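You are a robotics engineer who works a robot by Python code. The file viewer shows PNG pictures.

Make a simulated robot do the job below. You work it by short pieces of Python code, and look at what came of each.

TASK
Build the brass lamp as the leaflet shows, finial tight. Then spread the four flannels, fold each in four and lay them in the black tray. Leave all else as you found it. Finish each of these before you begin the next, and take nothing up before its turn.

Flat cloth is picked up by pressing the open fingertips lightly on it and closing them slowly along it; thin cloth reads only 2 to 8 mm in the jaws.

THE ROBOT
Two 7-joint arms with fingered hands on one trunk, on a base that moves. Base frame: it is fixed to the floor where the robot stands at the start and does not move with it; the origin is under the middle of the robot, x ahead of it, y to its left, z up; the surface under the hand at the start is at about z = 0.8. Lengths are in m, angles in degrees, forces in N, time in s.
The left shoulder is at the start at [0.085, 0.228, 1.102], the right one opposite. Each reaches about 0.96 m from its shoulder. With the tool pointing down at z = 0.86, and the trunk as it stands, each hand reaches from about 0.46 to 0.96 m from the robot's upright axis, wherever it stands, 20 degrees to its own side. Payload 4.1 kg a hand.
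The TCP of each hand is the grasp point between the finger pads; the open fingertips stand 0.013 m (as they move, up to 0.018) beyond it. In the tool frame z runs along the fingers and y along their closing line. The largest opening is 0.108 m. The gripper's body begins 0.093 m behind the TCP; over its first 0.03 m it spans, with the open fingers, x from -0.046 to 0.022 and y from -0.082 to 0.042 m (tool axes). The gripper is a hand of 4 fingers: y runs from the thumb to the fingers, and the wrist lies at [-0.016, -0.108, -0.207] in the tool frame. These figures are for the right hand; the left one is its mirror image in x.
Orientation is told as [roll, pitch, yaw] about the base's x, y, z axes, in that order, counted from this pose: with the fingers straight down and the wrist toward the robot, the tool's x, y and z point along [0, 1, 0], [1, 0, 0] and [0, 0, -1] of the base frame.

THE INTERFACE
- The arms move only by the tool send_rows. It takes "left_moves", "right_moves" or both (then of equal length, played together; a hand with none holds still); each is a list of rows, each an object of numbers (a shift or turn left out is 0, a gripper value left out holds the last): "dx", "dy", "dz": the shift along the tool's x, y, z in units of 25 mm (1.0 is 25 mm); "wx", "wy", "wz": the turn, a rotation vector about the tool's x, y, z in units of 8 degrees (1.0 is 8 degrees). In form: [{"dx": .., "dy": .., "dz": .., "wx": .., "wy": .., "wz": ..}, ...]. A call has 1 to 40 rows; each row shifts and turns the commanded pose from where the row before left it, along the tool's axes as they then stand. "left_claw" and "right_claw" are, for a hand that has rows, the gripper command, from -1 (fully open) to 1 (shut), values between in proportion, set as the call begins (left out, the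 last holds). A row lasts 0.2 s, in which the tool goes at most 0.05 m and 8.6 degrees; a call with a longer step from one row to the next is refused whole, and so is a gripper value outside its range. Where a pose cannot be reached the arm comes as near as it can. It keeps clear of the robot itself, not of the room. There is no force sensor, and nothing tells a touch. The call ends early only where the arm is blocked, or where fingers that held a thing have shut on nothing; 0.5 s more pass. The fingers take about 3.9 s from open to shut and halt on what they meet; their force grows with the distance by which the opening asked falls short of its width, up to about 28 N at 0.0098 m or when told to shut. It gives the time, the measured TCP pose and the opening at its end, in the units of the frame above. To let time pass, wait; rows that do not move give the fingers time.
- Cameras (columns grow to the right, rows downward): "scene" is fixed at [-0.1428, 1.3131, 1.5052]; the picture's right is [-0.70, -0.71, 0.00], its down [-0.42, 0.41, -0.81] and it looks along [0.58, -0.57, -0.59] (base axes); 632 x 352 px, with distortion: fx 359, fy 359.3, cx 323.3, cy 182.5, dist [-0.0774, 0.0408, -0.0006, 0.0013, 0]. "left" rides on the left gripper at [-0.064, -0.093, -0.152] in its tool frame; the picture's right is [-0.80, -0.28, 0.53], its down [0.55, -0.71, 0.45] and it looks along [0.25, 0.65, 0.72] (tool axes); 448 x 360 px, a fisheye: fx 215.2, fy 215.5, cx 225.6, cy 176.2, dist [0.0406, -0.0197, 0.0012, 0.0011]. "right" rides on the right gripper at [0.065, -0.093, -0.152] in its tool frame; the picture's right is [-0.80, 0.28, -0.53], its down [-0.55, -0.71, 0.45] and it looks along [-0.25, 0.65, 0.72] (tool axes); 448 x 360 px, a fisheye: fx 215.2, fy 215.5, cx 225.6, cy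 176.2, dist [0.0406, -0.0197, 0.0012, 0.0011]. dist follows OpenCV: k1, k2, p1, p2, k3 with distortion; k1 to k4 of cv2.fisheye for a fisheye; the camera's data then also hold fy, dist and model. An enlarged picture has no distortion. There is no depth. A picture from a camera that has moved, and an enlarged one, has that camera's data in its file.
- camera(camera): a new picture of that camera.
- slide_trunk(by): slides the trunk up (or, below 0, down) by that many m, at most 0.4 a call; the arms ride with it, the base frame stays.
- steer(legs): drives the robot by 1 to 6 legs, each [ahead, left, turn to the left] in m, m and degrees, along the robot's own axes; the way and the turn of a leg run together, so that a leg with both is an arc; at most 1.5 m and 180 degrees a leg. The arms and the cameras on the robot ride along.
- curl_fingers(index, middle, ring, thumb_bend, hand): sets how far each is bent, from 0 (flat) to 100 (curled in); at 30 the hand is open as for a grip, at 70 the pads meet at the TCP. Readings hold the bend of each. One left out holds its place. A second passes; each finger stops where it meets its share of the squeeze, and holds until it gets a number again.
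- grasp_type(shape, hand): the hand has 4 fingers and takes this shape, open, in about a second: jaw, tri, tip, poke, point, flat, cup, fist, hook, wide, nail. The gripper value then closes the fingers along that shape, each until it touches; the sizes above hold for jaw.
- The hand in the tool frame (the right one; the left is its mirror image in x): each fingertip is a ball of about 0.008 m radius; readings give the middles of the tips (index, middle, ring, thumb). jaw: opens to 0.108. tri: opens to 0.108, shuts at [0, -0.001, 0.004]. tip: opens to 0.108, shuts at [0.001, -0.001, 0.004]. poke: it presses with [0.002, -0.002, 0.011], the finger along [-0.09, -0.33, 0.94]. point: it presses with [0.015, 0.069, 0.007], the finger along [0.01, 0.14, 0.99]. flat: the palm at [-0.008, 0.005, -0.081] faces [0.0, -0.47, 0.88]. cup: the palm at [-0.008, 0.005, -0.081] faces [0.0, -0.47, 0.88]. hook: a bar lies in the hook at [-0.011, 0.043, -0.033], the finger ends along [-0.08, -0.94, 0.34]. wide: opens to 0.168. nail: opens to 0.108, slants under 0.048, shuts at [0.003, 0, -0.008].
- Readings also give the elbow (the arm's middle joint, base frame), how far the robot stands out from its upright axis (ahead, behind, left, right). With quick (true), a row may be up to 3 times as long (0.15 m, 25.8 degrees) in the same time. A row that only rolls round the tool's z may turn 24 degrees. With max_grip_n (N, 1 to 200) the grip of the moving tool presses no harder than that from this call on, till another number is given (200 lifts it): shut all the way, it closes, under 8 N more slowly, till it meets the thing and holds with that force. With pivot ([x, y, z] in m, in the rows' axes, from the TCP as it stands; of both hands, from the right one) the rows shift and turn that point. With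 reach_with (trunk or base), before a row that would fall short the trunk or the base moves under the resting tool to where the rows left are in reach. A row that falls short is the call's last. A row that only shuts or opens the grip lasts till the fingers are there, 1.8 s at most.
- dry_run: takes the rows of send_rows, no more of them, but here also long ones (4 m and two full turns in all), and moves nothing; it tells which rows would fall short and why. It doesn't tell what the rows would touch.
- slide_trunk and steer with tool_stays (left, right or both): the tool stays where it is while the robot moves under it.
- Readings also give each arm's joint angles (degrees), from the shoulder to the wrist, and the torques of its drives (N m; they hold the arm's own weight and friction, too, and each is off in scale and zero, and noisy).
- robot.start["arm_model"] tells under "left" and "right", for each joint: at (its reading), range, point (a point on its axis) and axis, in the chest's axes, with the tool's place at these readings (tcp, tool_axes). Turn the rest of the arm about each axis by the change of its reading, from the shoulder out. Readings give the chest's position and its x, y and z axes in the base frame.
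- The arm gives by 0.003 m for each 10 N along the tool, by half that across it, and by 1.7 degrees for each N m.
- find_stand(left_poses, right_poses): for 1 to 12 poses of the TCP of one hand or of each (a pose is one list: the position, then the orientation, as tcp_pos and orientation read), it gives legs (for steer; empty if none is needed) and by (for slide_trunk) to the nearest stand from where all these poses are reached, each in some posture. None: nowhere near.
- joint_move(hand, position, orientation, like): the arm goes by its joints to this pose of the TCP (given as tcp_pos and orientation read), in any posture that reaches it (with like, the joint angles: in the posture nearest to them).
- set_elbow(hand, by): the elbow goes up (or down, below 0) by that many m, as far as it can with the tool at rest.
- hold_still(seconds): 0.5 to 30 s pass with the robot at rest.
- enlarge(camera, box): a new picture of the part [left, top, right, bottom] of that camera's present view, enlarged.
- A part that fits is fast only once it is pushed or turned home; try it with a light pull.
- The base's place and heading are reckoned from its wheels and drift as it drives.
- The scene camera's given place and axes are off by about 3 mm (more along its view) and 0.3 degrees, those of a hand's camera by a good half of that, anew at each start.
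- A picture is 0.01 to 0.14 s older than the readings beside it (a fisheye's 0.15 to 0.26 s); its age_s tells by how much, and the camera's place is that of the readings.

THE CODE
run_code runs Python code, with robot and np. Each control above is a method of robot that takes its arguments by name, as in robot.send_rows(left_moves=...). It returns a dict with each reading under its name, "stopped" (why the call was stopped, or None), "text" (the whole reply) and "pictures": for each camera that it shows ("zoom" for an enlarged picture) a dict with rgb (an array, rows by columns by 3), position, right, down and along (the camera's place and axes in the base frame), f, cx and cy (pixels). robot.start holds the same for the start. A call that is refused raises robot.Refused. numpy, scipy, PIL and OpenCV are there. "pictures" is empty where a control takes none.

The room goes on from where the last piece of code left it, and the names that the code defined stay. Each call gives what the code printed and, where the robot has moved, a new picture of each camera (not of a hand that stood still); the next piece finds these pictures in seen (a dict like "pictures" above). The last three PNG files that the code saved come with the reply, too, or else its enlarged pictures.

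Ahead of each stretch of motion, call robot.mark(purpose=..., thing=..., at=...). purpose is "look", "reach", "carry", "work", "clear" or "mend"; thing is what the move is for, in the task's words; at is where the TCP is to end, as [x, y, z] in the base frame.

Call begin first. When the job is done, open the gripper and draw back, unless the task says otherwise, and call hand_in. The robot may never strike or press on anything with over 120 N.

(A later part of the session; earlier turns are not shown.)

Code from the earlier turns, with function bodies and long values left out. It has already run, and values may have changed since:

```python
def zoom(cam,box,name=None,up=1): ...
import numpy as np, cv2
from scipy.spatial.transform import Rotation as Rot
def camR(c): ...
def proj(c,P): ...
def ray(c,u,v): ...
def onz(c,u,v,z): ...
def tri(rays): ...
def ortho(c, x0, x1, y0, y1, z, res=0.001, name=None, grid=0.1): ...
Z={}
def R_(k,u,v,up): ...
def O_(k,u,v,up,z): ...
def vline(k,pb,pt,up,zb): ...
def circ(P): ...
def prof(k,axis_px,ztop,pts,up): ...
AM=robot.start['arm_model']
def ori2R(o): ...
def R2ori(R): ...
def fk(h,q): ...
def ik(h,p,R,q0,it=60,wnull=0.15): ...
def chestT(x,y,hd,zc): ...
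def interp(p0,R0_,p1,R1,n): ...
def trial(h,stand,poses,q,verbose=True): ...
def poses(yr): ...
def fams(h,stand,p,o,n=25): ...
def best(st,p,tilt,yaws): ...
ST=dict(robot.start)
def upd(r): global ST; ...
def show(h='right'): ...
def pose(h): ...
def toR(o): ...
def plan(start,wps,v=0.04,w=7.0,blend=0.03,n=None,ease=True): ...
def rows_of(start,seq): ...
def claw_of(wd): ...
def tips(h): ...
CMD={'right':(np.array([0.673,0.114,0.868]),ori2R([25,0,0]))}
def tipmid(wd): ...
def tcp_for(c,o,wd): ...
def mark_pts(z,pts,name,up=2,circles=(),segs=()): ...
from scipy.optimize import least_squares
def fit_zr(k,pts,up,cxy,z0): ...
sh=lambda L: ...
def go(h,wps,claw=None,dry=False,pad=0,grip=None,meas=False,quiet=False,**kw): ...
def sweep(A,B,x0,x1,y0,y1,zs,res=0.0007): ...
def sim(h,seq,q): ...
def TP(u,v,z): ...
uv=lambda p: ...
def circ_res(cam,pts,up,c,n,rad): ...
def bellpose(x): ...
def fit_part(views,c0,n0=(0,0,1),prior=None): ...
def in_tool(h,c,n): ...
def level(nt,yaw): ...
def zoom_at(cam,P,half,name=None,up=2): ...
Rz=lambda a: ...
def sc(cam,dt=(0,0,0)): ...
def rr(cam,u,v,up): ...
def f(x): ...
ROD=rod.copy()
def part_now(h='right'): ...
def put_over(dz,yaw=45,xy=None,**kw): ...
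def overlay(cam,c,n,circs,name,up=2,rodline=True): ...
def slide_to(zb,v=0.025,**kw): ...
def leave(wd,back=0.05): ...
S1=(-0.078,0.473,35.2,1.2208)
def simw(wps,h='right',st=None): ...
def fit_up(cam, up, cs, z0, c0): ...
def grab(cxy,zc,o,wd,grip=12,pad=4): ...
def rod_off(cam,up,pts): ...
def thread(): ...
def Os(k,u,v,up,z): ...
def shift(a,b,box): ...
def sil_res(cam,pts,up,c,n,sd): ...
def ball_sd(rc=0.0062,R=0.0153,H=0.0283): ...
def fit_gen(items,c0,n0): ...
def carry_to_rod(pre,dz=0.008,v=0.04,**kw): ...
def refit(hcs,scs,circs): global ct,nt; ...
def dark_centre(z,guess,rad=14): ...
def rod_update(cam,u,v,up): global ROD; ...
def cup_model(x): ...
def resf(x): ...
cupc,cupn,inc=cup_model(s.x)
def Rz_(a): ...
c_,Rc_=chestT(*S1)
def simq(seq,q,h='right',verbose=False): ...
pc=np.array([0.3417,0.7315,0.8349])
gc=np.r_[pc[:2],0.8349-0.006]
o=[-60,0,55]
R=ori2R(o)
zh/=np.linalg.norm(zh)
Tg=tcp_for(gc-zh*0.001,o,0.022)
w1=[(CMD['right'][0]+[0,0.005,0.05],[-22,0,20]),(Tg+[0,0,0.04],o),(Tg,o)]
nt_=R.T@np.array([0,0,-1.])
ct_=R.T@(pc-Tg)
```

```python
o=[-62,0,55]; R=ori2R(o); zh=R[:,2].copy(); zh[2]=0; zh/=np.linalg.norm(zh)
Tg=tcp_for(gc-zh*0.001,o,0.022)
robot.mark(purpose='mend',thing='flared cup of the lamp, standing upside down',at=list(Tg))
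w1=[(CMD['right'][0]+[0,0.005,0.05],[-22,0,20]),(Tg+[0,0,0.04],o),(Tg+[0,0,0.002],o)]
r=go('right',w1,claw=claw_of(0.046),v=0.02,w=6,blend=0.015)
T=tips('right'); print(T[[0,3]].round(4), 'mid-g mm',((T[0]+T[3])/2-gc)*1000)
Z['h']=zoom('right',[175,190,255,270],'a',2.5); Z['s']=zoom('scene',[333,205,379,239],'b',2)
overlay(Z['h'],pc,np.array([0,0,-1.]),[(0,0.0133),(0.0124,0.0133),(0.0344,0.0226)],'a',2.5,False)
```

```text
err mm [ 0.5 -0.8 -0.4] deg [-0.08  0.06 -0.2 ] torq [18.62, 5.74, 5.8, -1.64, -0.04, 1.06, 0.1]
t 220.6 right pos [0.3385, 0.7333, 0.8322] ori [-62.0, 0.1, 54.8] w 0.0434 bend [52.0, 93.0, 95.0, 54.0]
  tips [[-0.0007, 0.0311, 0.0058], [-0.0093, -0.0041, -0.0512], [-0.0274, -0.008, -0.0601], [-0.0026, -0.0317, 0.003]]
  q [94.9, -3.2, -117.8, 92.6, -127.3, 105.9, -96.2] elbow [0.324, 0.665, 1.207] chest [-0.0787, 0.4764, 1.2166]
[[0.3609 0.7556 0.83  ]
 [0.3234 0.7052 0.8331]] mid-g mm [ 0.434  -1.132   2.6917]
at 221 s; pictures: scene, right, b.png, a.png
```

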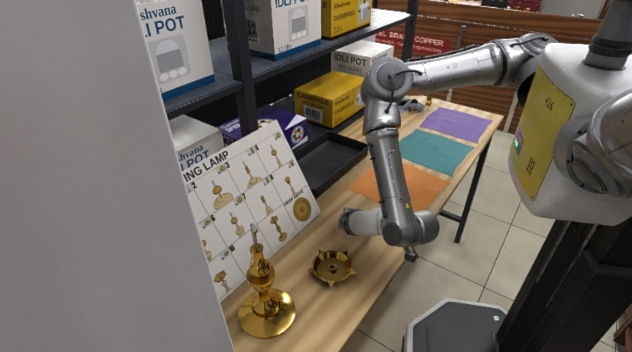

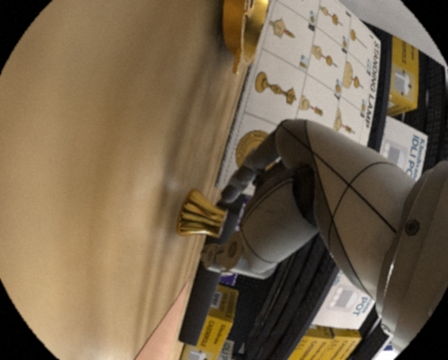

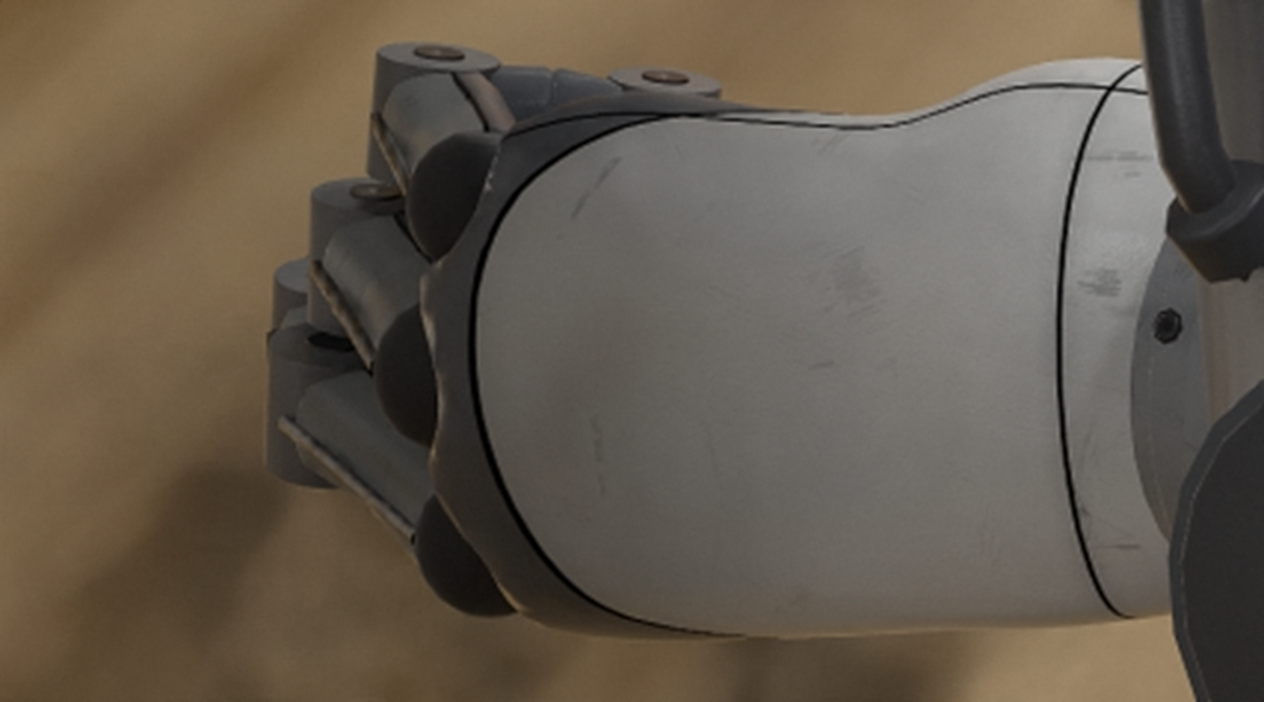

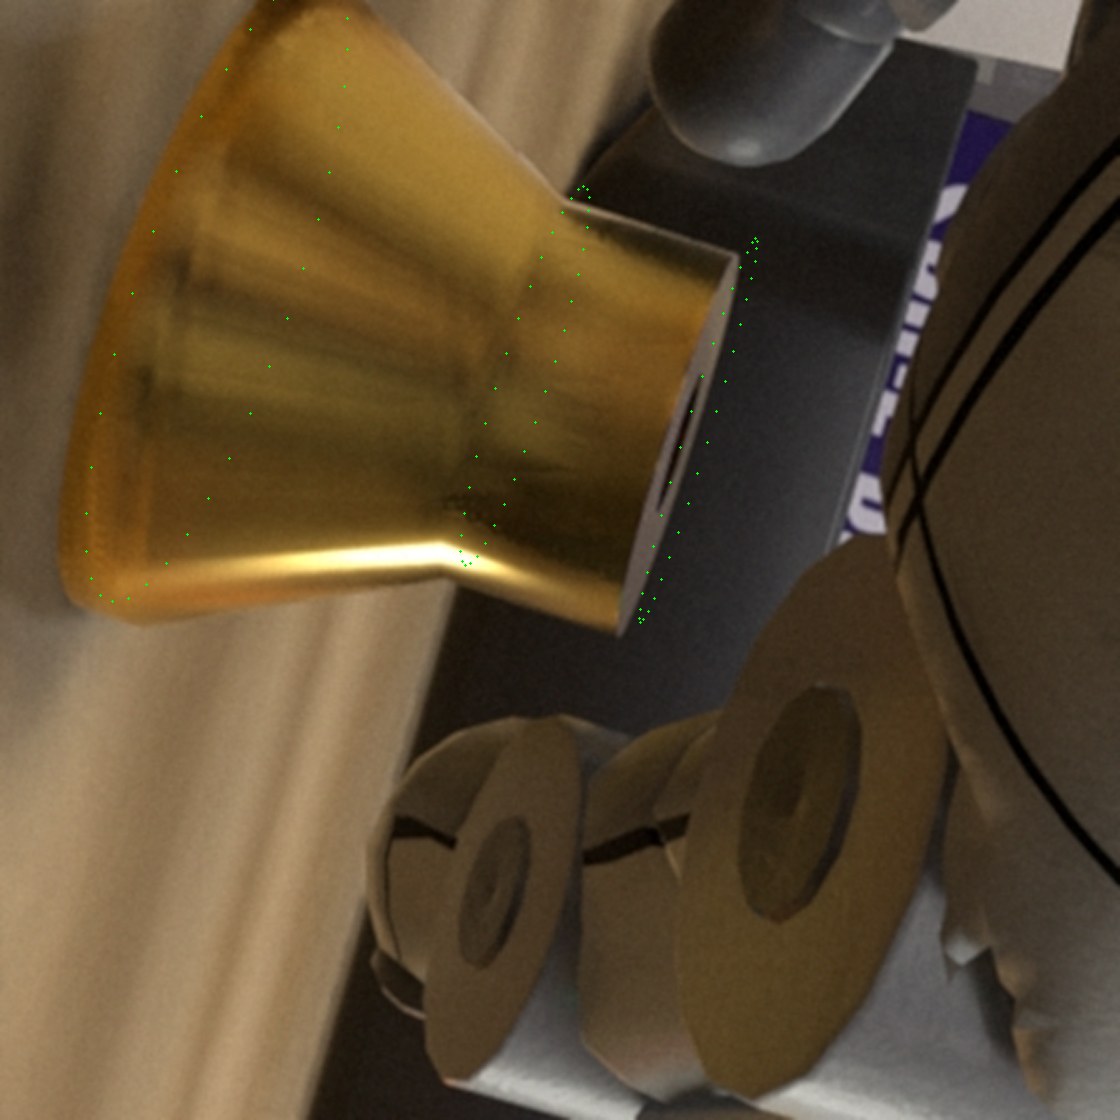

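```python
T=tips('right'); print((proj(Z['h'],T[[0,3]])+0.5)*2.5-0.5, Z['h']['f']*2.5, np.linalg.norm(T[[0,3]]-Z['h']['position'],axis=1))
camN=Z['h']
o1,d1=R_('h',678,443,2.5)
print('ray to top centre at cup range', o1+d1*((pc-o1)@d1))
print('ray miss',(o1+d1*((pc-o1)@d1)-pc)*1000)
print('top dia', np.hypot(738-619,257-636)/(Z['h']['f']*2.5)*((pc-o1)@np.array(Z['h']['along'])))
```

```text
[[752.2855  76.9316]
 [519.8507 869.2057]] 2763.0 [0.2108 0.1796]
ray to top centre at cup range [0.3415 0.7301 0.8338]
ray miss [-0.2388 -1.3828 -1.0899]
top dia 0.02703168876426032
at 221 s; pictures: none, as the robot has not moved
```

```python
o0=np.array([0.3406,0.6647,0.8174])+ori2R([-13.9,0.2,14.2])@np.array([0.065,-0.093,-0.152]); d0=np.array([0.3419,0.7318,0.8349])-o0; d0/=np.linalg.norm(d0)
A=sum(np.eye(3)-np.outer(d,d) for d in (d0,d1)); b=sum((np.eye(3)-np.outer(d,d))@oo for oo,d in ((o0,d0),(o1,d1))); pt=np.linalg.solve(A,b); print('tri',pt.round(4))
pc=np.array([pt[0],pt[1],0.8341]); gc=np.r_[pc[:2],pc[2]-0.0058]
tgt=gc-zh*0.0008
grab(tgt[:2],tgt[2],o,0.022,grip=9,pad=4)
def rep():
    T=tips('right'); print('t',ST['time'],'w',ST['right_width'],'bend',ST['right_bend'],'tips tool',ST['right_fingertips'][0],ST['right_fingertips'][3],'h mm',((pc[2]-T[[0,3],2])*1000).round(1),'beyond mm',((T[[0,3]]-pc)@zh*1000).round(1))
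rep()
Z['h0']=zoom('right',[170,180,250,260],'a',2)
upd(robot.hold_still(seconds=1.5)); rep()
Z['h']=zoom('right',[170,180,250,260],'b',2)
overlay(Z['h'],pc,np.array([0,0,-1.]),[(0,0.0133),(0.0124,0.0133),(0.0340,0.0226)],'b',2,False)
```

```text
tri [0.3429 0.7309 0.8338]
shift mm [ 0.8  0.1 -2.2]
err mm [ 0.9 -1.5 -0.5] deg [-0.08  0.06 -0.2 ] torq [18.35, 4.77, 6.18, -1.72, -0.04, 1.18, 0.07]
w 0.0212 tips [[0.3518, 0.7441, 0.8275], [0.3304, 0.7139, 0.8287]]
t 222.1 w 0.0212 bend [63.0, 95.0, 97.0, 61.0] tips tool [0.0005, 0.0163, 0.0041] [-0.0005, -0.0207, 0.0035] h mm [6.6 5.4] beyond mm [-0.3 -0.5]
t 223.6 w 0.0213 bend [63.0, 100.0, 100.0, 61.0] tips tool [0.0014, 0.0165, 0.0038] [-0.0005, -0.0207, 0.0035] h mm [7.2 5.4] beyond mm [-1.1 -0.6]
at 224 s; pictures: scene, right, a.png, b.png
```

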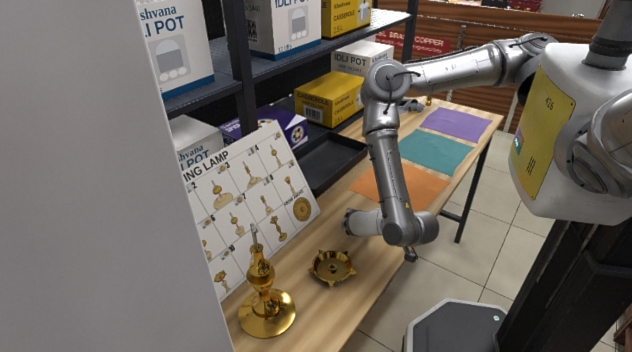

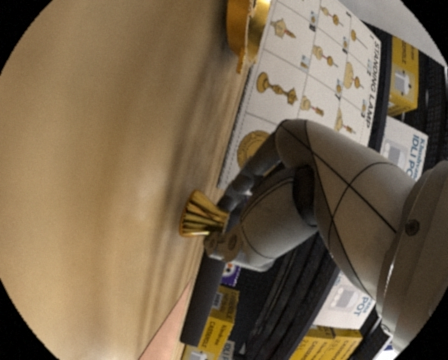

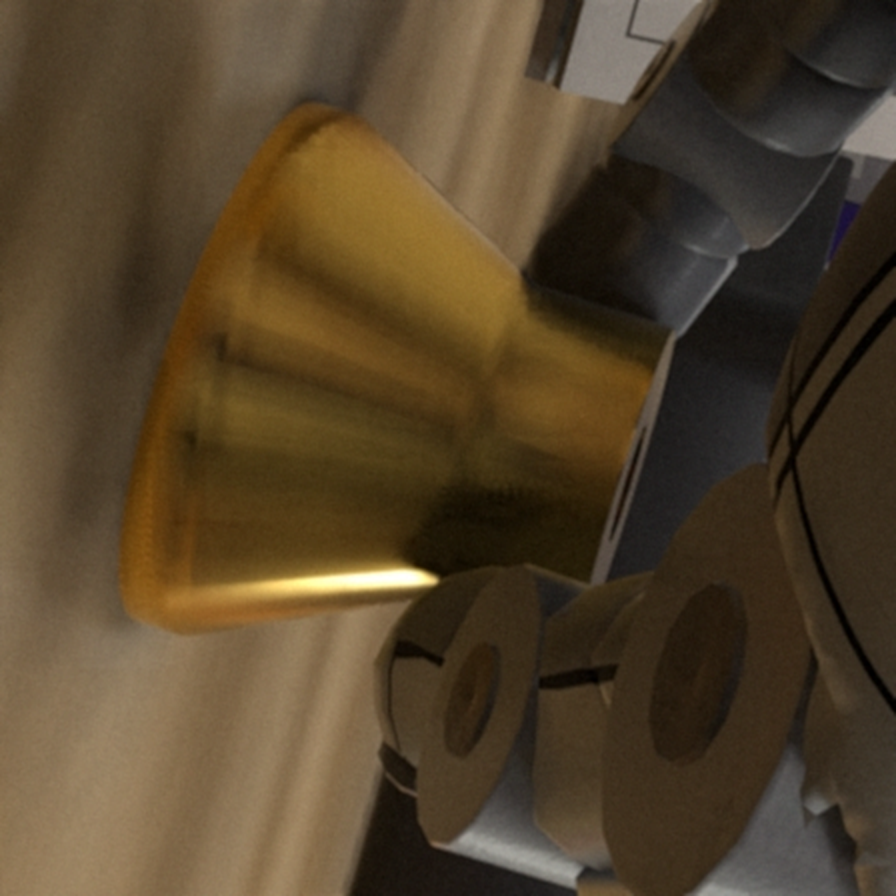

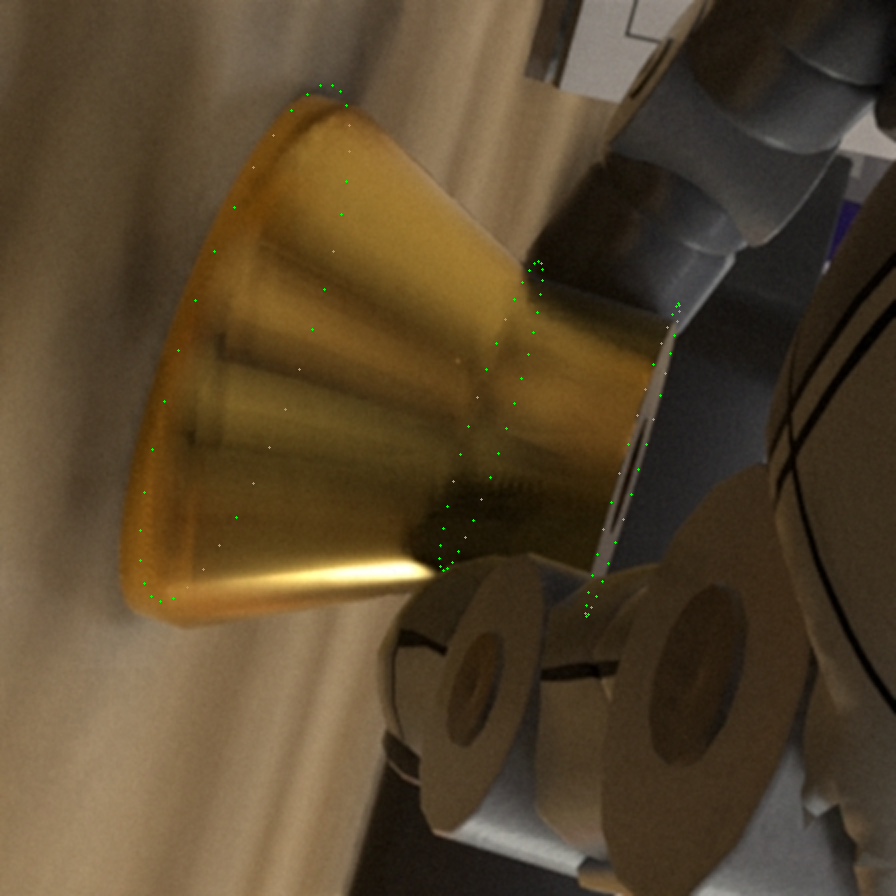

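```python
ct,nt=in_tool('right',pc+np.array([-0.0004,-0.0006,0]),np.array([0,0,-1.])); print(ct,nt)
robot.mark(purpose='mend',thing='flared cup: turn it wide end up',at=list(CMD['right'][0]+[0,0,0.045]))
p0=CMD['right'][0].copy()
r=go('right',[(p0+[0,0,0.012],None)],v=0.006,quiet=True); print(ST['right_width'],ST['right_fingertips'])
Z['h1']=zoom('right',[170,180,250,260],'a',2)
d=np.abs(Z['h1']['rgb'].astype(int)-Z['h']['rgb']); 
overlay(Z['h1'],*part_now(),[(0,0.0133),(0.0124,0.0133),(0.0340,0.0226)],'a',2,False)
```

```text
[-0.0055 -0.0004  0.0015] [ 0.8829 -0.      0.4695]
err mm [ 1.6 -1.1 -1.1] deg [-0.02  0.14 -0.2 ] torq [18.44, 4.83, 6.68, -1.65, 0.02, 1.64, -0.01]
0.0202 [[0.0014, 0.0165, 0.0038], [-0.0089, -0.0025, -0.0638], [-0.0266, -0.005, -0.0707], [-0.0005, -0.0207, 0.0035]]
at 225 s; pictures: scene, right, a.png
```

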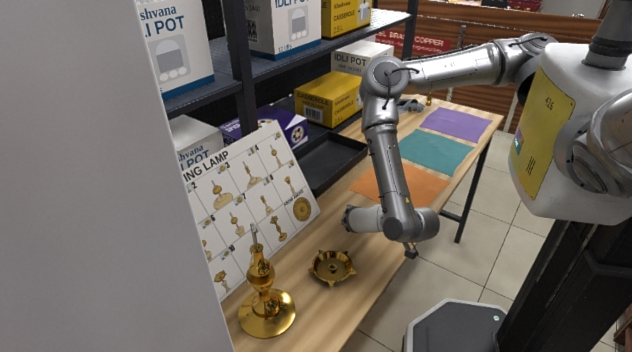

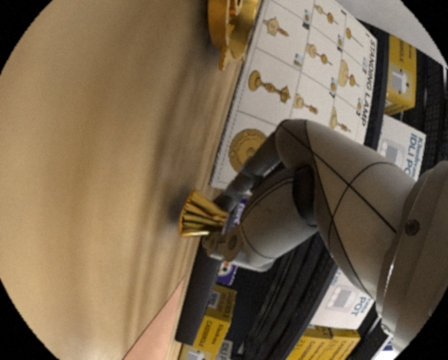

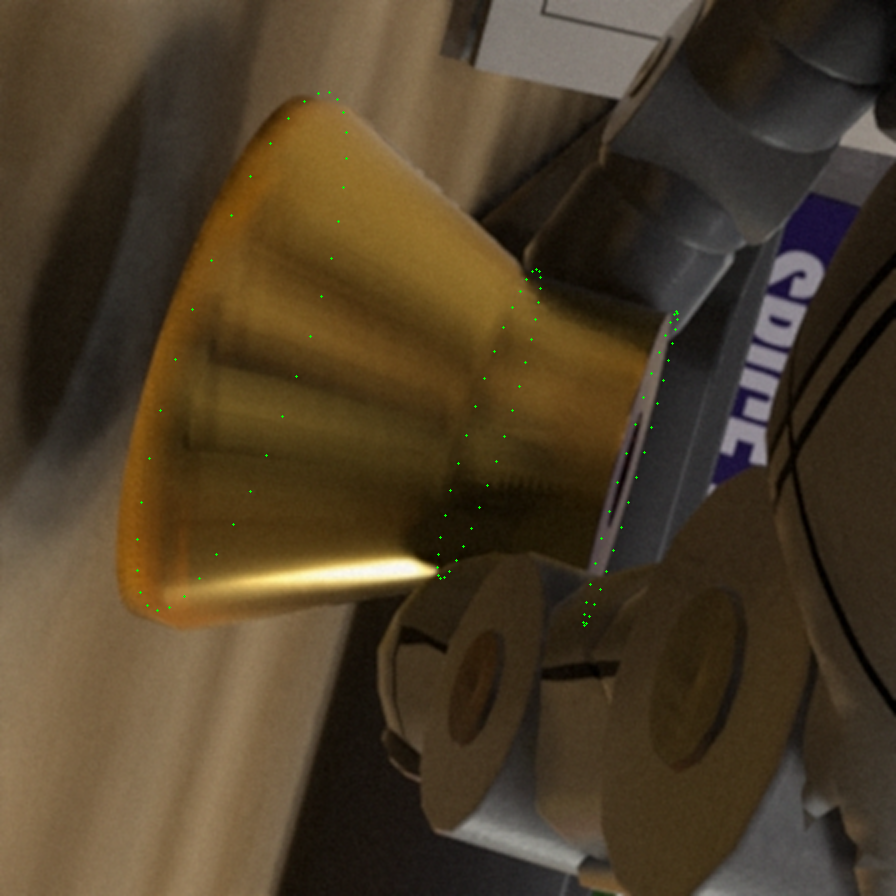

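```python
p0=CMD['right'][0].copy()
r=go('right',[(p0+[0,0.005,0.012],[-10,0,48])],w=6,quiet=True); show()
Z['h2']=zoom('right',[170,180,250,260],'a',2)
overlay(Z['h2'],*part_now(),[(0,0.0133),(0.0124,0.0133),(0.0340,0.0226)],'a',2,False)
```

```text
err mm [ 0.8 -1.2  0. ] deg [0.14 0.01 0.1 ] torq [20.47, 5.23, 9.1, -0.29, -0.11, 0.47, 0.05]
t 227.4 right pos [0.3395, 0.738, 0.8544] ori [-9.9, -0.1, 48.1] w 0.0211 bend [63.0, 100.0, 100.0, 61.0]
  tips [[0.0014, 0.0165, 0.0038], [-0.0089, -0.0025, -0.0638], [-0.0266, -0.005, -0.0707], [-0.0005, -0.0207, 0.0035]]
  q [88.9, 31.4, -99.8, 116.6, -137.6, 78.6, -79.5] elbow [0.477, 0.501, 1.244] chest [-0.0777, 0.4758, 1.2165]
at 227 s; pictures: scene, right, a.png
```

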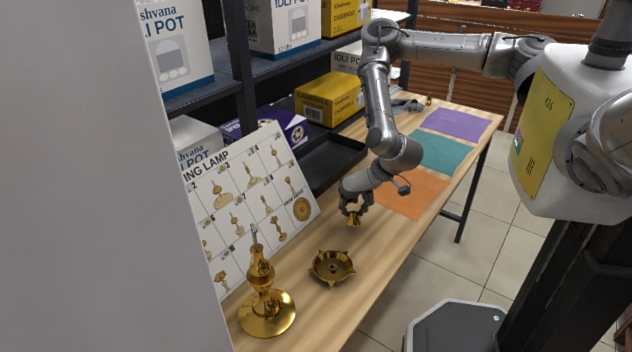

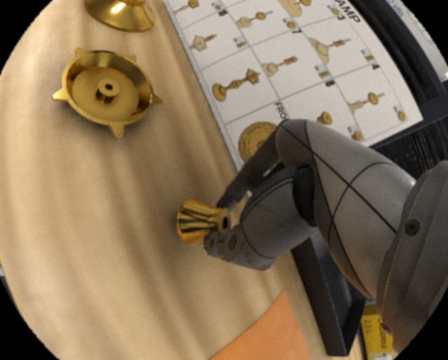

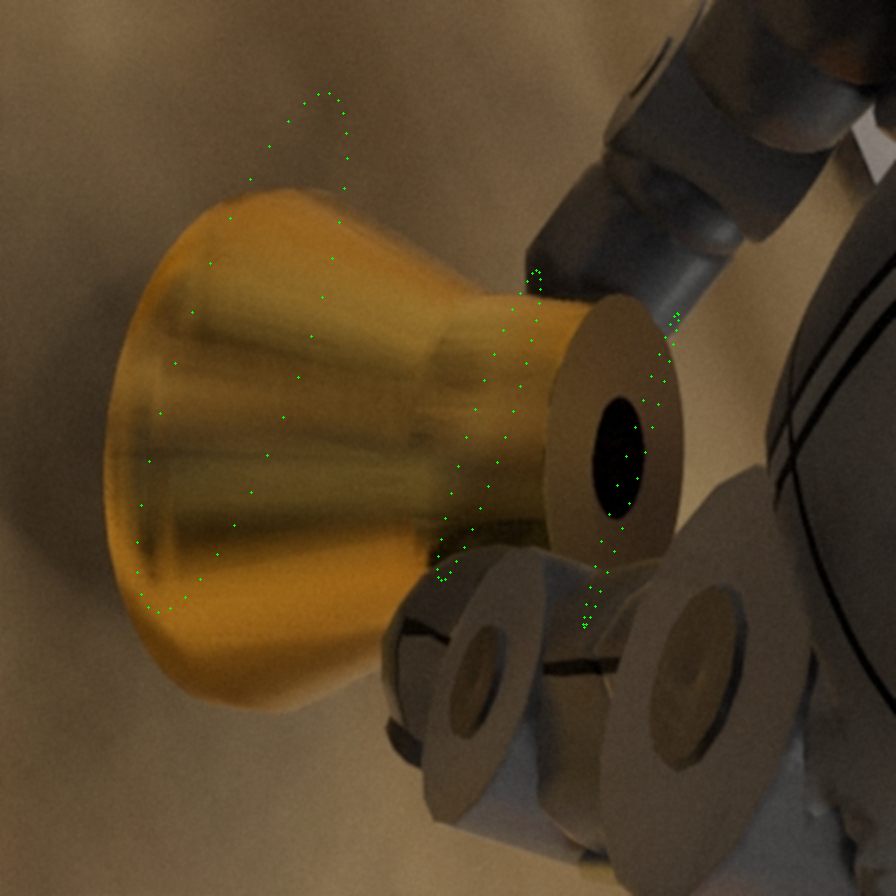

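```python
Z['h']=zoom('right',[170,180,250,260],'a',2); Z['s']=zoom('scene',[330,200,376,234],'b',2)
def fitcup(cam,up,items,c0,n0,extra=None):
    a=np.cross(n0,[1,0,0]); a/=np.linalg.norm(a); b=np.cross(n0,a)
    def un(x):
        n=n0+a*x[3]+b*x[4]; return x[:3],n/np.linalg.norm(n)
    def f(x):
        c,n=un(x); out=[]
        for h,rad,pts in items:
            u=np.cross(n,a); u/=np.linalg.norm(u); v=np.cross(n,u); t=np.linspace(0,2*np.pi,1440)
            P=c+n*h+rad*(np.outer(np.cos(t),u)+np.outer(np.sin(t),v)); uvp=(proj(cam,P)+0.5)*up-0.5
            for p in pts:
                if rad==0: out+=list(uvp[0]-p)
                else: out.append(np.linalg.norm(uvp-p,axis=1).min())
        if extra: out+=extra(c,n)
        return out
    s=least_squares(f,np.r_[c0,0,0],x_scale=[1e-3]*3+[0.03]*2,diff_step=None); c,n=un(s.x); return c,n,np.round(s.fun,1)
T=tips('right'); mid=(T[0]+T[3])/2
def ex(c,n):
    d=mid-c; return list(3000*(d-n*(d@n)))
n0=np.array([-0.2,0.2,-1.]); n0/=np.linalg.norm(n0)
c,n,res=fitcup(Z['h2'],2,[(0,0,[(618,458)]),(0,0.0133,[(620,294),(546,450),(684,460)]),(0.0344,0.0226,[(105,480),(160,272),(140,632)]),(0.0314,0.0226,[(290,188),(260,712)])],mid-n0*0.006,n0,ex)
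print(c,n,res,'tilt from down',np.degrees(np.arccos(-n[2]))); ct,nt=in_tool('right',c,n); print(ct,nt,'h of tips',((T[[0,3]]-c)@n*1000).round(1))
overlay(Z['h'],c,n,[(0,0.0133),(0.0124,0.0133),(0.0344,0.0226)],'a',2,False)
```

```text
[0.3409 0.7348 0.8555] [-0.335   0.2808 -0.8994] [ 1.2  0.1  0.5  1.1  0.9  2.3  2.1  1.2  1.1  1.2 -2.2 -0.3  0.7] tilt from down 25.919909308971587
[-0.0033 -0.0014 -0.0006] [ 0.585  -0.0162  0.8109] h of tips [6.  5.2]
at 227 s; pictures: b.png, a.png
```

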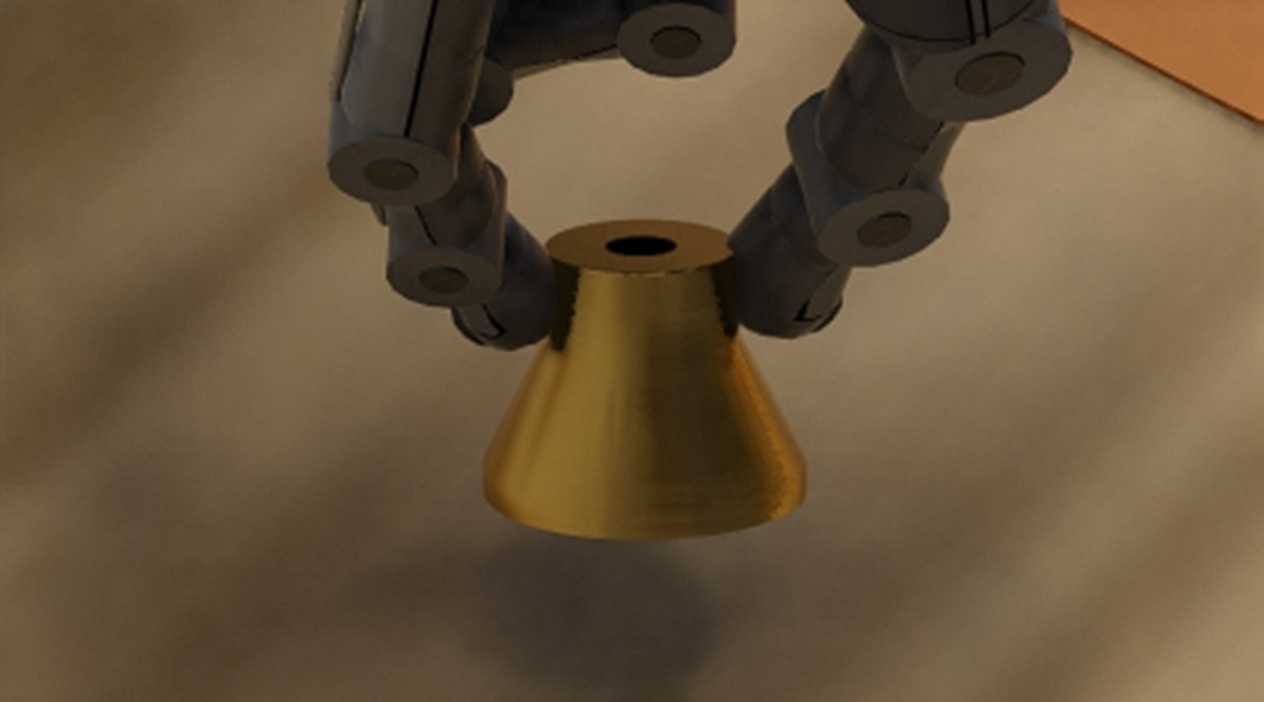

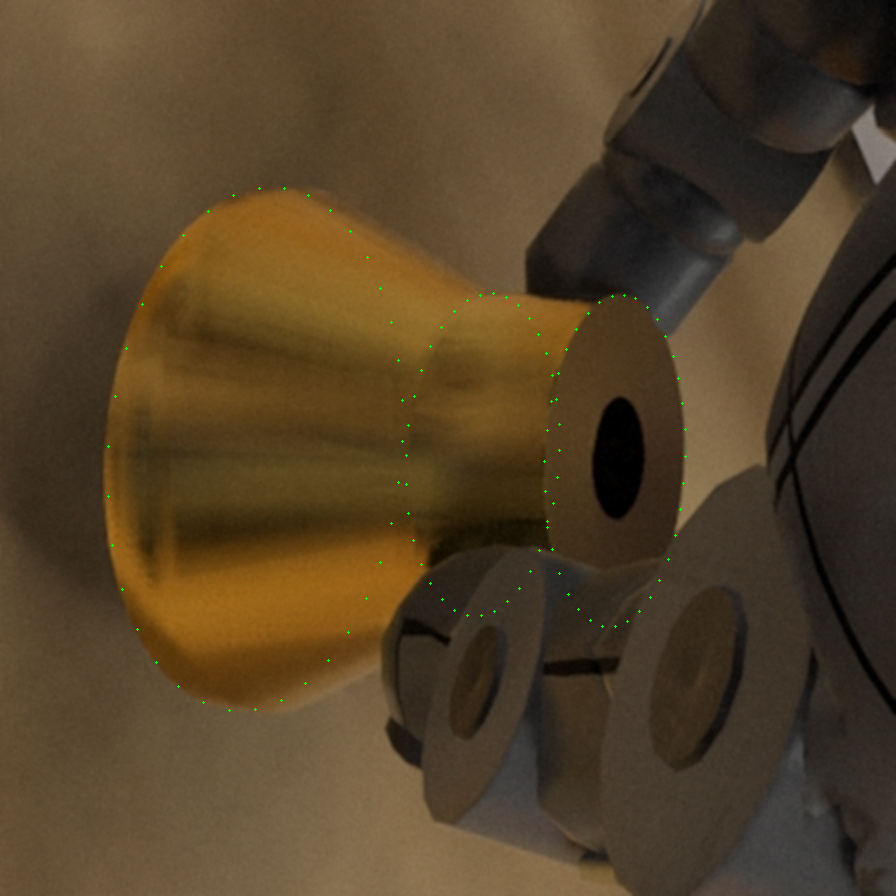

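```python
def flipR(psi,phi,th):
    # tool orientation: cup axis (sin th,0,cos th) in the tool, turned phi about the level axis of heading psi
    R0=ori2R([-th,0,psi+90]); u=np.array([np.cos(np.radians(psi)),np.sin(np.radians(psi)),0])
    return Rot.from_rotvec(u*np.radians(phi)).as_matrix()@R0
th=75; ntp=np.array([np.sin(np.radians(th)),0,np.cos(np.radians(th))]); up_=np.cross(ntp,[0,1,0])
def mkflip(P0,P1,ps0,ps1,th,n=6):
    return [(np.array(P0)+(np.array(P1)-P0)*k/n,flipR(ps0+(ps1-ps0)*k/n,180*k/n,th)) for k in range(1,n+1)]
for y0,ps1 in ((60,110),(80,110),(95,110)):
    A_=[([0.36,0.75,0.90],[-55,0,55]),([0.38,0.76,0.95],[-th-26,0,y0])]
    B_=mkflip([0.39,0.76,0.985],[0.35,0.86,1.06],y0-90,ps1,th)
    Rl=level(ntp,ps1-90); end=ROD+[0,0,0.008]-Rl@np.array([-0.0055,-0.001,0.002])
    C_=[([0.30,0.99,1.10],Rl),(end,Rl),(end-[0,0,0.071],Rl)]
    seq=plan(CMD['right'],A_+B_+C_); out=simq(seq,np.array(ST['right_joint angles']))
    print(y0,ps1,len(seq),'minmargin',round(min(x[2] for x in out)),'maxerr %.3f'%max(x[1] for x in out))
    for k in list(range(0,len(out),6))+[len(out)-1]: print('  ',k,out[k][0].round(),out[k][3].round(2),out[k][4].round(2),'g.u %.2f'%(seq[k][1]@up_)[2])
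```

```text
60 110 56 minmargin 1 maxerr 0.181
   0 [  91.   28. -102.  114. -136.   79.  -80.] [0.46 0.52 1.26] [0.24 0.68 1.06] g.u -0.88
   6 [ 110.    1. -119.   98. -118.   92.  -93.] [0.32 0.66 1.31] [0.17 0.75 1.03] g.u -0.34
   12 [ 110.  -19. -135.   83. -116.  109. -113.] [0.22 0.71 1.26] [0.14 0.77 0.94] g.u 0.37
   18 [ 121.  -15. -133.  105. -128.  107.  -77.] [0.21 0.7  1.32] [0.16 0.7  0.99] g.u 0.09
   24 [ 120.  -22. -146.  111. -138.  114.  -28.] [0.18 0.71 1.29] [0.21 0.64 0.97] g.u -0.02
   30 [ 112.  -22. -146.  105. -143.  114.   13.] [0.2  0.71 1.25] [0.2  0.65 0.93] g.u -0.01
   36 [ 109.  -22. -146.  101. -148.  114.   50.] [0.2  0.71 1.24] [0.2  0.66 0.91] g.u -0.01
   42 [ 112.  -17. -146.  107. -163.  114.   79.] [0.22 0.7  1.27] [0.23 0.66 0.94] g.u -0.01
   48 [ 125.  -21. -146.  109. -163.  104.  111.] [0.17 0.71 1.32] [0.24 0.68 0.99] g.u -0.00
   54 [ 116.  -22. -146.   73. -163.   79.   94.] [0.19 0.71 1.28] [0.25 0.85 0.98] g.u -0.00
   55 [ 113.  -22. -146.   71. -163.   80.   93.] [0.2  0.71 1.26] [0.25 0.85 0.96] g.u -0.00
80 110 56 minmargin 1 maxerr 0.229
   0 [  91.   28. -102.  114. -136.   79.  -80.] [0.46 0.52 1.26] [0.24 0.68 1.06] g.u -0.88
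   6 [ 109.    2. -119.   98. -118.   91.  -93.] [0.32 0.66 1.31] [0.17 0.75 1.03] g.u -0.36
   12 [ 113.  -18. -134.   97. -125.  106. -101.] [0.21 0.71 1.28] [0.15 0.71 0.95] g.u 0.27
   18 [ 119.  -16. -138.  113. -142.  110.  -75.] [0.21 0.7  1.31] [0.19 0.64 0.98] g.u 0.15
   24 [ 119.  -22. -146.  118. -151.  114.  -27.] [0.18 0.71 1.29] [0.21 0.6  0.97] g.u -0.02
   30 [ 110.  -22. -146.  111. -156.  114.   11.] [0.2  0.71 1.25] [0.2  0.62 0.92] g.u -0.01
   36 [ 108.  -22. -146.  104. -157.  114.   49.] [0.21 0.71 1.23] [0.2  0.65 0.9 ] g.u -0.01
   42 [ 112.  -18. -146.  107. -163.  114.   81.] [0.22 0.71 1.27] [0.23 0.66 0.93] g.u -0.01
   48 [ 125.  -21. -146.  109. -163.  103.  111.] [0.17 0.71 1.32] [0.24 0.69 0.99] g.u -0.00
   54 [ 116.  -22. -146.   73. -163.   79.   94.] [0.19 0.71 1.28] [0.25 0.85 0.98] g.u -0.00
   55 [ 113.  -22. -146.   71. -163.   80.   93.] [0.2  0.71 1.26] [0.25 0.85 0.96] g.u -0.00
95 110 56 minmargin 1 maxerr 0.264
   0 [  91.   28. -102.  114. -136.   79.  -80.] [0.46 0.52 1.26] [0.24 0.68 1.06] g.u -0.88
   6 [ 109.    2. -119.   98. -118.   91.  -92.] [0.32 0.66 1.31] [0.17 0.75 1.03] g.u -0.36
   12 [ 114.  -17. -135.  104. -132.  104.  -93.] [0.22 0.7  1.28] [0.15 0.68 0.96] g.u 0.19
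   18 [ 117.  -18. -144.  117. -151.  114.  -76.] [0.21 0.71 1.29] [0.21 0.61 0.97] g.u 0.22
   24 [ 118.  -22. -146.  124. -163.  114.  -31.] [0.18 0.71 1.28] [0.21 0.58 0.97] g.u -0.02
   30 [ 110.  -22. -146.  116. -163.  114.    8.] [0.2  0.71 1.24] [0.2  0.6  0.93] g.u -0.02
   36 [ 107.  -22. -146.  107. -163.  114.   47.] [0.21 0.71 1.23] [0.2  0.64 0.9 ] g.u -0.01
   42 [ 112.  -19. -146.  107. -163.  114.   83.] [0.21 0.71 1.26] [0.22 0.66 0.93] g.u -0.01
   48 [ 125.  -21. -146.  109. -163.  103.  111.] [0.17 0.71 1.32] [0.24 0.69 0.99] g.u -0.00
   54 [ 116.  -22. -146.   73. -163.   79.   94.] [0.19 0.71 1.28] [0.25 0.85 0.98] g.u -0.00
   55 [ 113.  -22. -146.   71. -163.   80.   93.] [0.2  0.71 1.26] [0.25 0.85 0.96] g.u -0.00
at 227 s; pictures: none, as the robot has not moved
```

```python
x,Rx,P,A=fk('right',np.zeros(7)); print(x.round(4)); print(Rx.round(3)); print(P.round(4)); print(A.round(3))
```

```text
[ 0.0316 -0.2884 -0.9437]
[[-0.     0.801 -0.599]
 [ 1.     0.002  0.002]
 [ 0.002 -0.599 -0.801]]
[[ 0.0667 -0.1683  0.0001]
 [ 0.0667 -0.2419 -0.0001]
 [ 0.0671 -0.2416 -0.1149]
 [ 0.0994 -0.2409 -0.3828]
 [ 0.0682 -0.2407 -0.4886]
 [ 0.069  -0.3053 -0.7132]
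 [ 0.0692 -0.3051 -0.7682]]
[[-0.001 -0.956  0.293]
 [-1.     0.    -0.003]
 [ 0.003  0.002 -1.   ]
 [ 0.    -1.    -0.003]
 [ 0.003  0.003 -1.   ]
 [ 0.    -1.    -0.002]
 [ 0.003  0.002 -1.   ]]
at 227 s; pictures: none, as the robot has not moved
```

```python
def fkv(h,Q):
    m=AM[h]; N=len(Q); R=np.tile(np.eye(3),(N,1,1)); t=np.zeros((N,3)); P=np.zeros((N,7,3)); A=np.zeros((N,7,3))
    for i in range(7):
        p=np.array(m['point'][i]); a=np.array(m['axis'][i],float); a/=np.linalg.norm(a)
        P[:,i]=R@p+t; A[:,i]=R@a
        K=np.array([[0,-a[2],a[1]],[a[2],0,-a[0]],[-a[1],a[0],0]]); th_=np.radians(Q[:,i]-m['at'][i])[:,None,None]
        Ri=np.eye(3)+np.sin(th_)*K+(1-np.cos(th_))*(K@K)
        t=np.einsum('nij,nj->ni',R,p-Ri@p)+t; R=R@Ri
    return R@np.array(m['tcp'])+t,R@np.array(m['tool_axes']).T,P,A
def ikall(h,p,R,st=None,N=400,seed=0,it=40):
    c,Rc=chestT(*(st or S1)); p=Rc.T@(np.array(p)-c); R=Rc.T@R
    rg=np.array(AM[h]['range']); Q=np.random.default_rng(seed).uniform(rg[:,0],rg[:,1],(N,7))
    for k in range(it):
        x,Rx,P,A=fkv(h,Q); e=np.c_[p-x,0.3*Rot.from_matrix(R@Rx.transpose(0,2,1)).as_rotvec()]
        J=np.concatenate([np.cross(A,x[:,None]-P),0.3*A],2).transpose(0,2,1)
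        dq=np.einsum('nji,nj->ni',J,np.linalg.solve(J@J.transpose(0,2,1)+1e-4*np.eye(6),e[...,None])[...,0])
        dq*=np.minimum(1,0.4/(np.abs(dq).max(1)+1e-9))[:,None]; Q=np.clip(Q+np.degrees(dq),rg[:,0]+1,rg[:,1]-1)
    x,Rx,P,A=fkv(h,Q); e=np.linalg.norm(np.c_[p-x,0.3*Rot.from_matrix(R@Rx.transpose(0,2,1)).as_rotvec()],axis=1)
    ok=e<0.002; Q=Q[ok]; P=P[ok]@Rc.T+c; mg=np.minimum(Q-rg[:,0],rg[:,1]-Q).min(1)
    return Q,P,mg
def dppath(h,poses,q0,st=None,N=500,zmin=0.93):
    prevQ=np.array([q0]); cost=np.zeros(1); back=[]; store=[]
    for p,R in poses:
        Q,P,mg=ikall(h,p,R,st,N)
        if len(Q)==0: print('no ik',p); return
        node=np.maximum(0,15-mg)**2*20+np.maximum(0,zmin-P[:,3,2])*2e5
        D=((Q[:,None]-prevQ[None])**2).sum(2)+cost[None]; b=D.argmin(1); cost=D.min(1)+node; back.append(b); store.append((Q,P,mg)); prevQ=Q
    i=cost.argmin(); print('cost',round(cost[i])); out=[]
    for k in range(len(poses)-1,-1,-1):
        Q,P,mg=store[k]; out.append((Q[i],P[i],mg[i])); i=back[k][i]
    for q,P,m in out[::-1]: print('  ',q.round(),'m',round(m),'el',P[3].round(2),'wr',P[5].round(2))
import time as _t
t0=_t.time()
q0=np.array(ST['right_joint angles'])
y0=55; ps1=110
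A_=[([0.36,0.75,0.90],ori2R([-55,0,55])),([0.38,0.76,0.95],ori2R([-th-26,0,y0]))]
B_=mkflip([0.39,0.76,0.985],[0.35,0.86,1.06],y0-90,ps1,th)
Rl=level(ntp,ps1-90); end=ROD+[0,0,0.008]-Rl@np.array([-0.0055,-0.001,0.002])
dppath('right',A_+B_+[(end,Rl),(end-[0,0,0.071],Rl)],q0); print(_t.time()-t0)
# option Q
th2=-80; ntq=np.array([np.sin(np.radians(th2)),0,np.cos(np.radians(th2))])
A2=[([0.36,0.75,0.88],ori2R([45,0,35])),([0.36,0.76,0.95],ori2R([106,0,15]))]
def flipQ(psi,phi):
    R0=ori2R([80,0,psi-90]); u=np.array([np.cos(np.radians(psi)),np.sin(np.radians(psi)),0]); return Rot.from_rotvec(-u*np.radians(phi)).as_matrix()@R0
B2=[(np.array([0.36,0.78,0.97])+np.array([-0.01,0.08,0.1])*k/6,flipQ(105-50*k/6,30*k)) for k in range(1,7)]
Rq=B2[-1][1]; print(Rq@ntq)
dppath('right',A2+B2+[(ROD+[0,0,0.012],Rq),(ROD-[0,0,0.059],Rq)],q0)
```

```text
cost 95469
   [ 103.    5. -113.   98. -124.   99.  -98.] m 16 el [0.35 0.64 1.28] wr [0.17 0.75 1.03]
   [ 108.  -20. -136.   77. -114.  111. -119.] m 3 el [0.21 0.71 1.24] wr [0.15 0.79 0.93]
   [ 123.  -15. -134.  107. -129.  107.  -66.] m 8 el [0.2  0.7  1.33] wr [0.17 0.69 1.  ]
   [  57.   30.  -92.  128.  118.  102. -124.] m 13 el [0.46 0.42 1.05] wr [0.21 0.64 0.95]
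   [ 55.  34. -94. 123. 103.  95. -81.] m 20 el [0.46 0.39 1.04] wr [0.26 0.64 0.91]
   [ 51.  33. -89. 118. 100.  89. -40.] m 26 el [0.45 0.38 1.03] wr [0.28 0.65 0.91]
   [ 50.  35. -82. 121. 112.  77.  -7.] m 23 el [0.45 0.37 1.03] wr [0.28 0.65 0.93]
   [ 55.  41. -76. 124. 137.  56.  18.] m 20 el [0.48 0.35 1.07] wr [0.32 0.64 0.99]
   [ 68.  10. -73.  90. 143.  54.  16.] m 21 el [0.4  0.56 1.09] wr [0.24 0.86 1.02]
   [ 63.   7. -77.  83. 133.  53.  24.] m 30 el [0.38 0.56 1.05] wr [0.24 0.86 0.95]
1.9488370418548584
[ 0. -0.  1.]
cost 95872
   [  40.   52.  -56.  119. -148.   42.  -84.] m 16 el [0.46 0.24 1.05] wr [0.36 0.56 1.01]
   [  19.   40.  -61.  101.  -97.  -38. -127.] m 43 el [0.36 0.22 0.93] wr [0.31 0.54 0.88]
   [ 23.  37. -52. 131. 134.  48. -44.] m 13 el [0.37 0.25 0.94] wr [0.28 0.58 0.95]
   [ 29.  37. -66. 126. 105.  57. -49.] m 18 el [0.39 0.28 0.95] wr [0.28 0.6  0.92]
   [ 40.  38. -78. 122.  92.  64. -65.] m 22 el [0.43 0.31 0.99] wr [0.3  0.62 0.91]
   [ 55.  41. -92. 122.  93.  67. -89.] m 22 el [0.48 0.35 1.07] wr [0.32 0.63 0.93]
   [  73.   43. -104.  127.  108.   67. -118.] m 17 el [0.5  0.39 1.17] wr [0.33 0.62 0.98]
   [  92.   40. -110.  131.  135.   65. -146.] m 13 el [0.5  0.44 1.28] wr [0.32 0.63 1.05]
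   [  96.   12.  -98.   95.  149.   54. -146.] m 15 el [0.39 0.61 1.26] wr [0.25 0.85 1.07]
   [  88.    8. -100.   90.  141.   54. -144.] m 23 el [0.39 0.61 1.2 ] wr [0.25 0.85 1.  ]
at 227 s; pictures: none, as the robot has not moved
```

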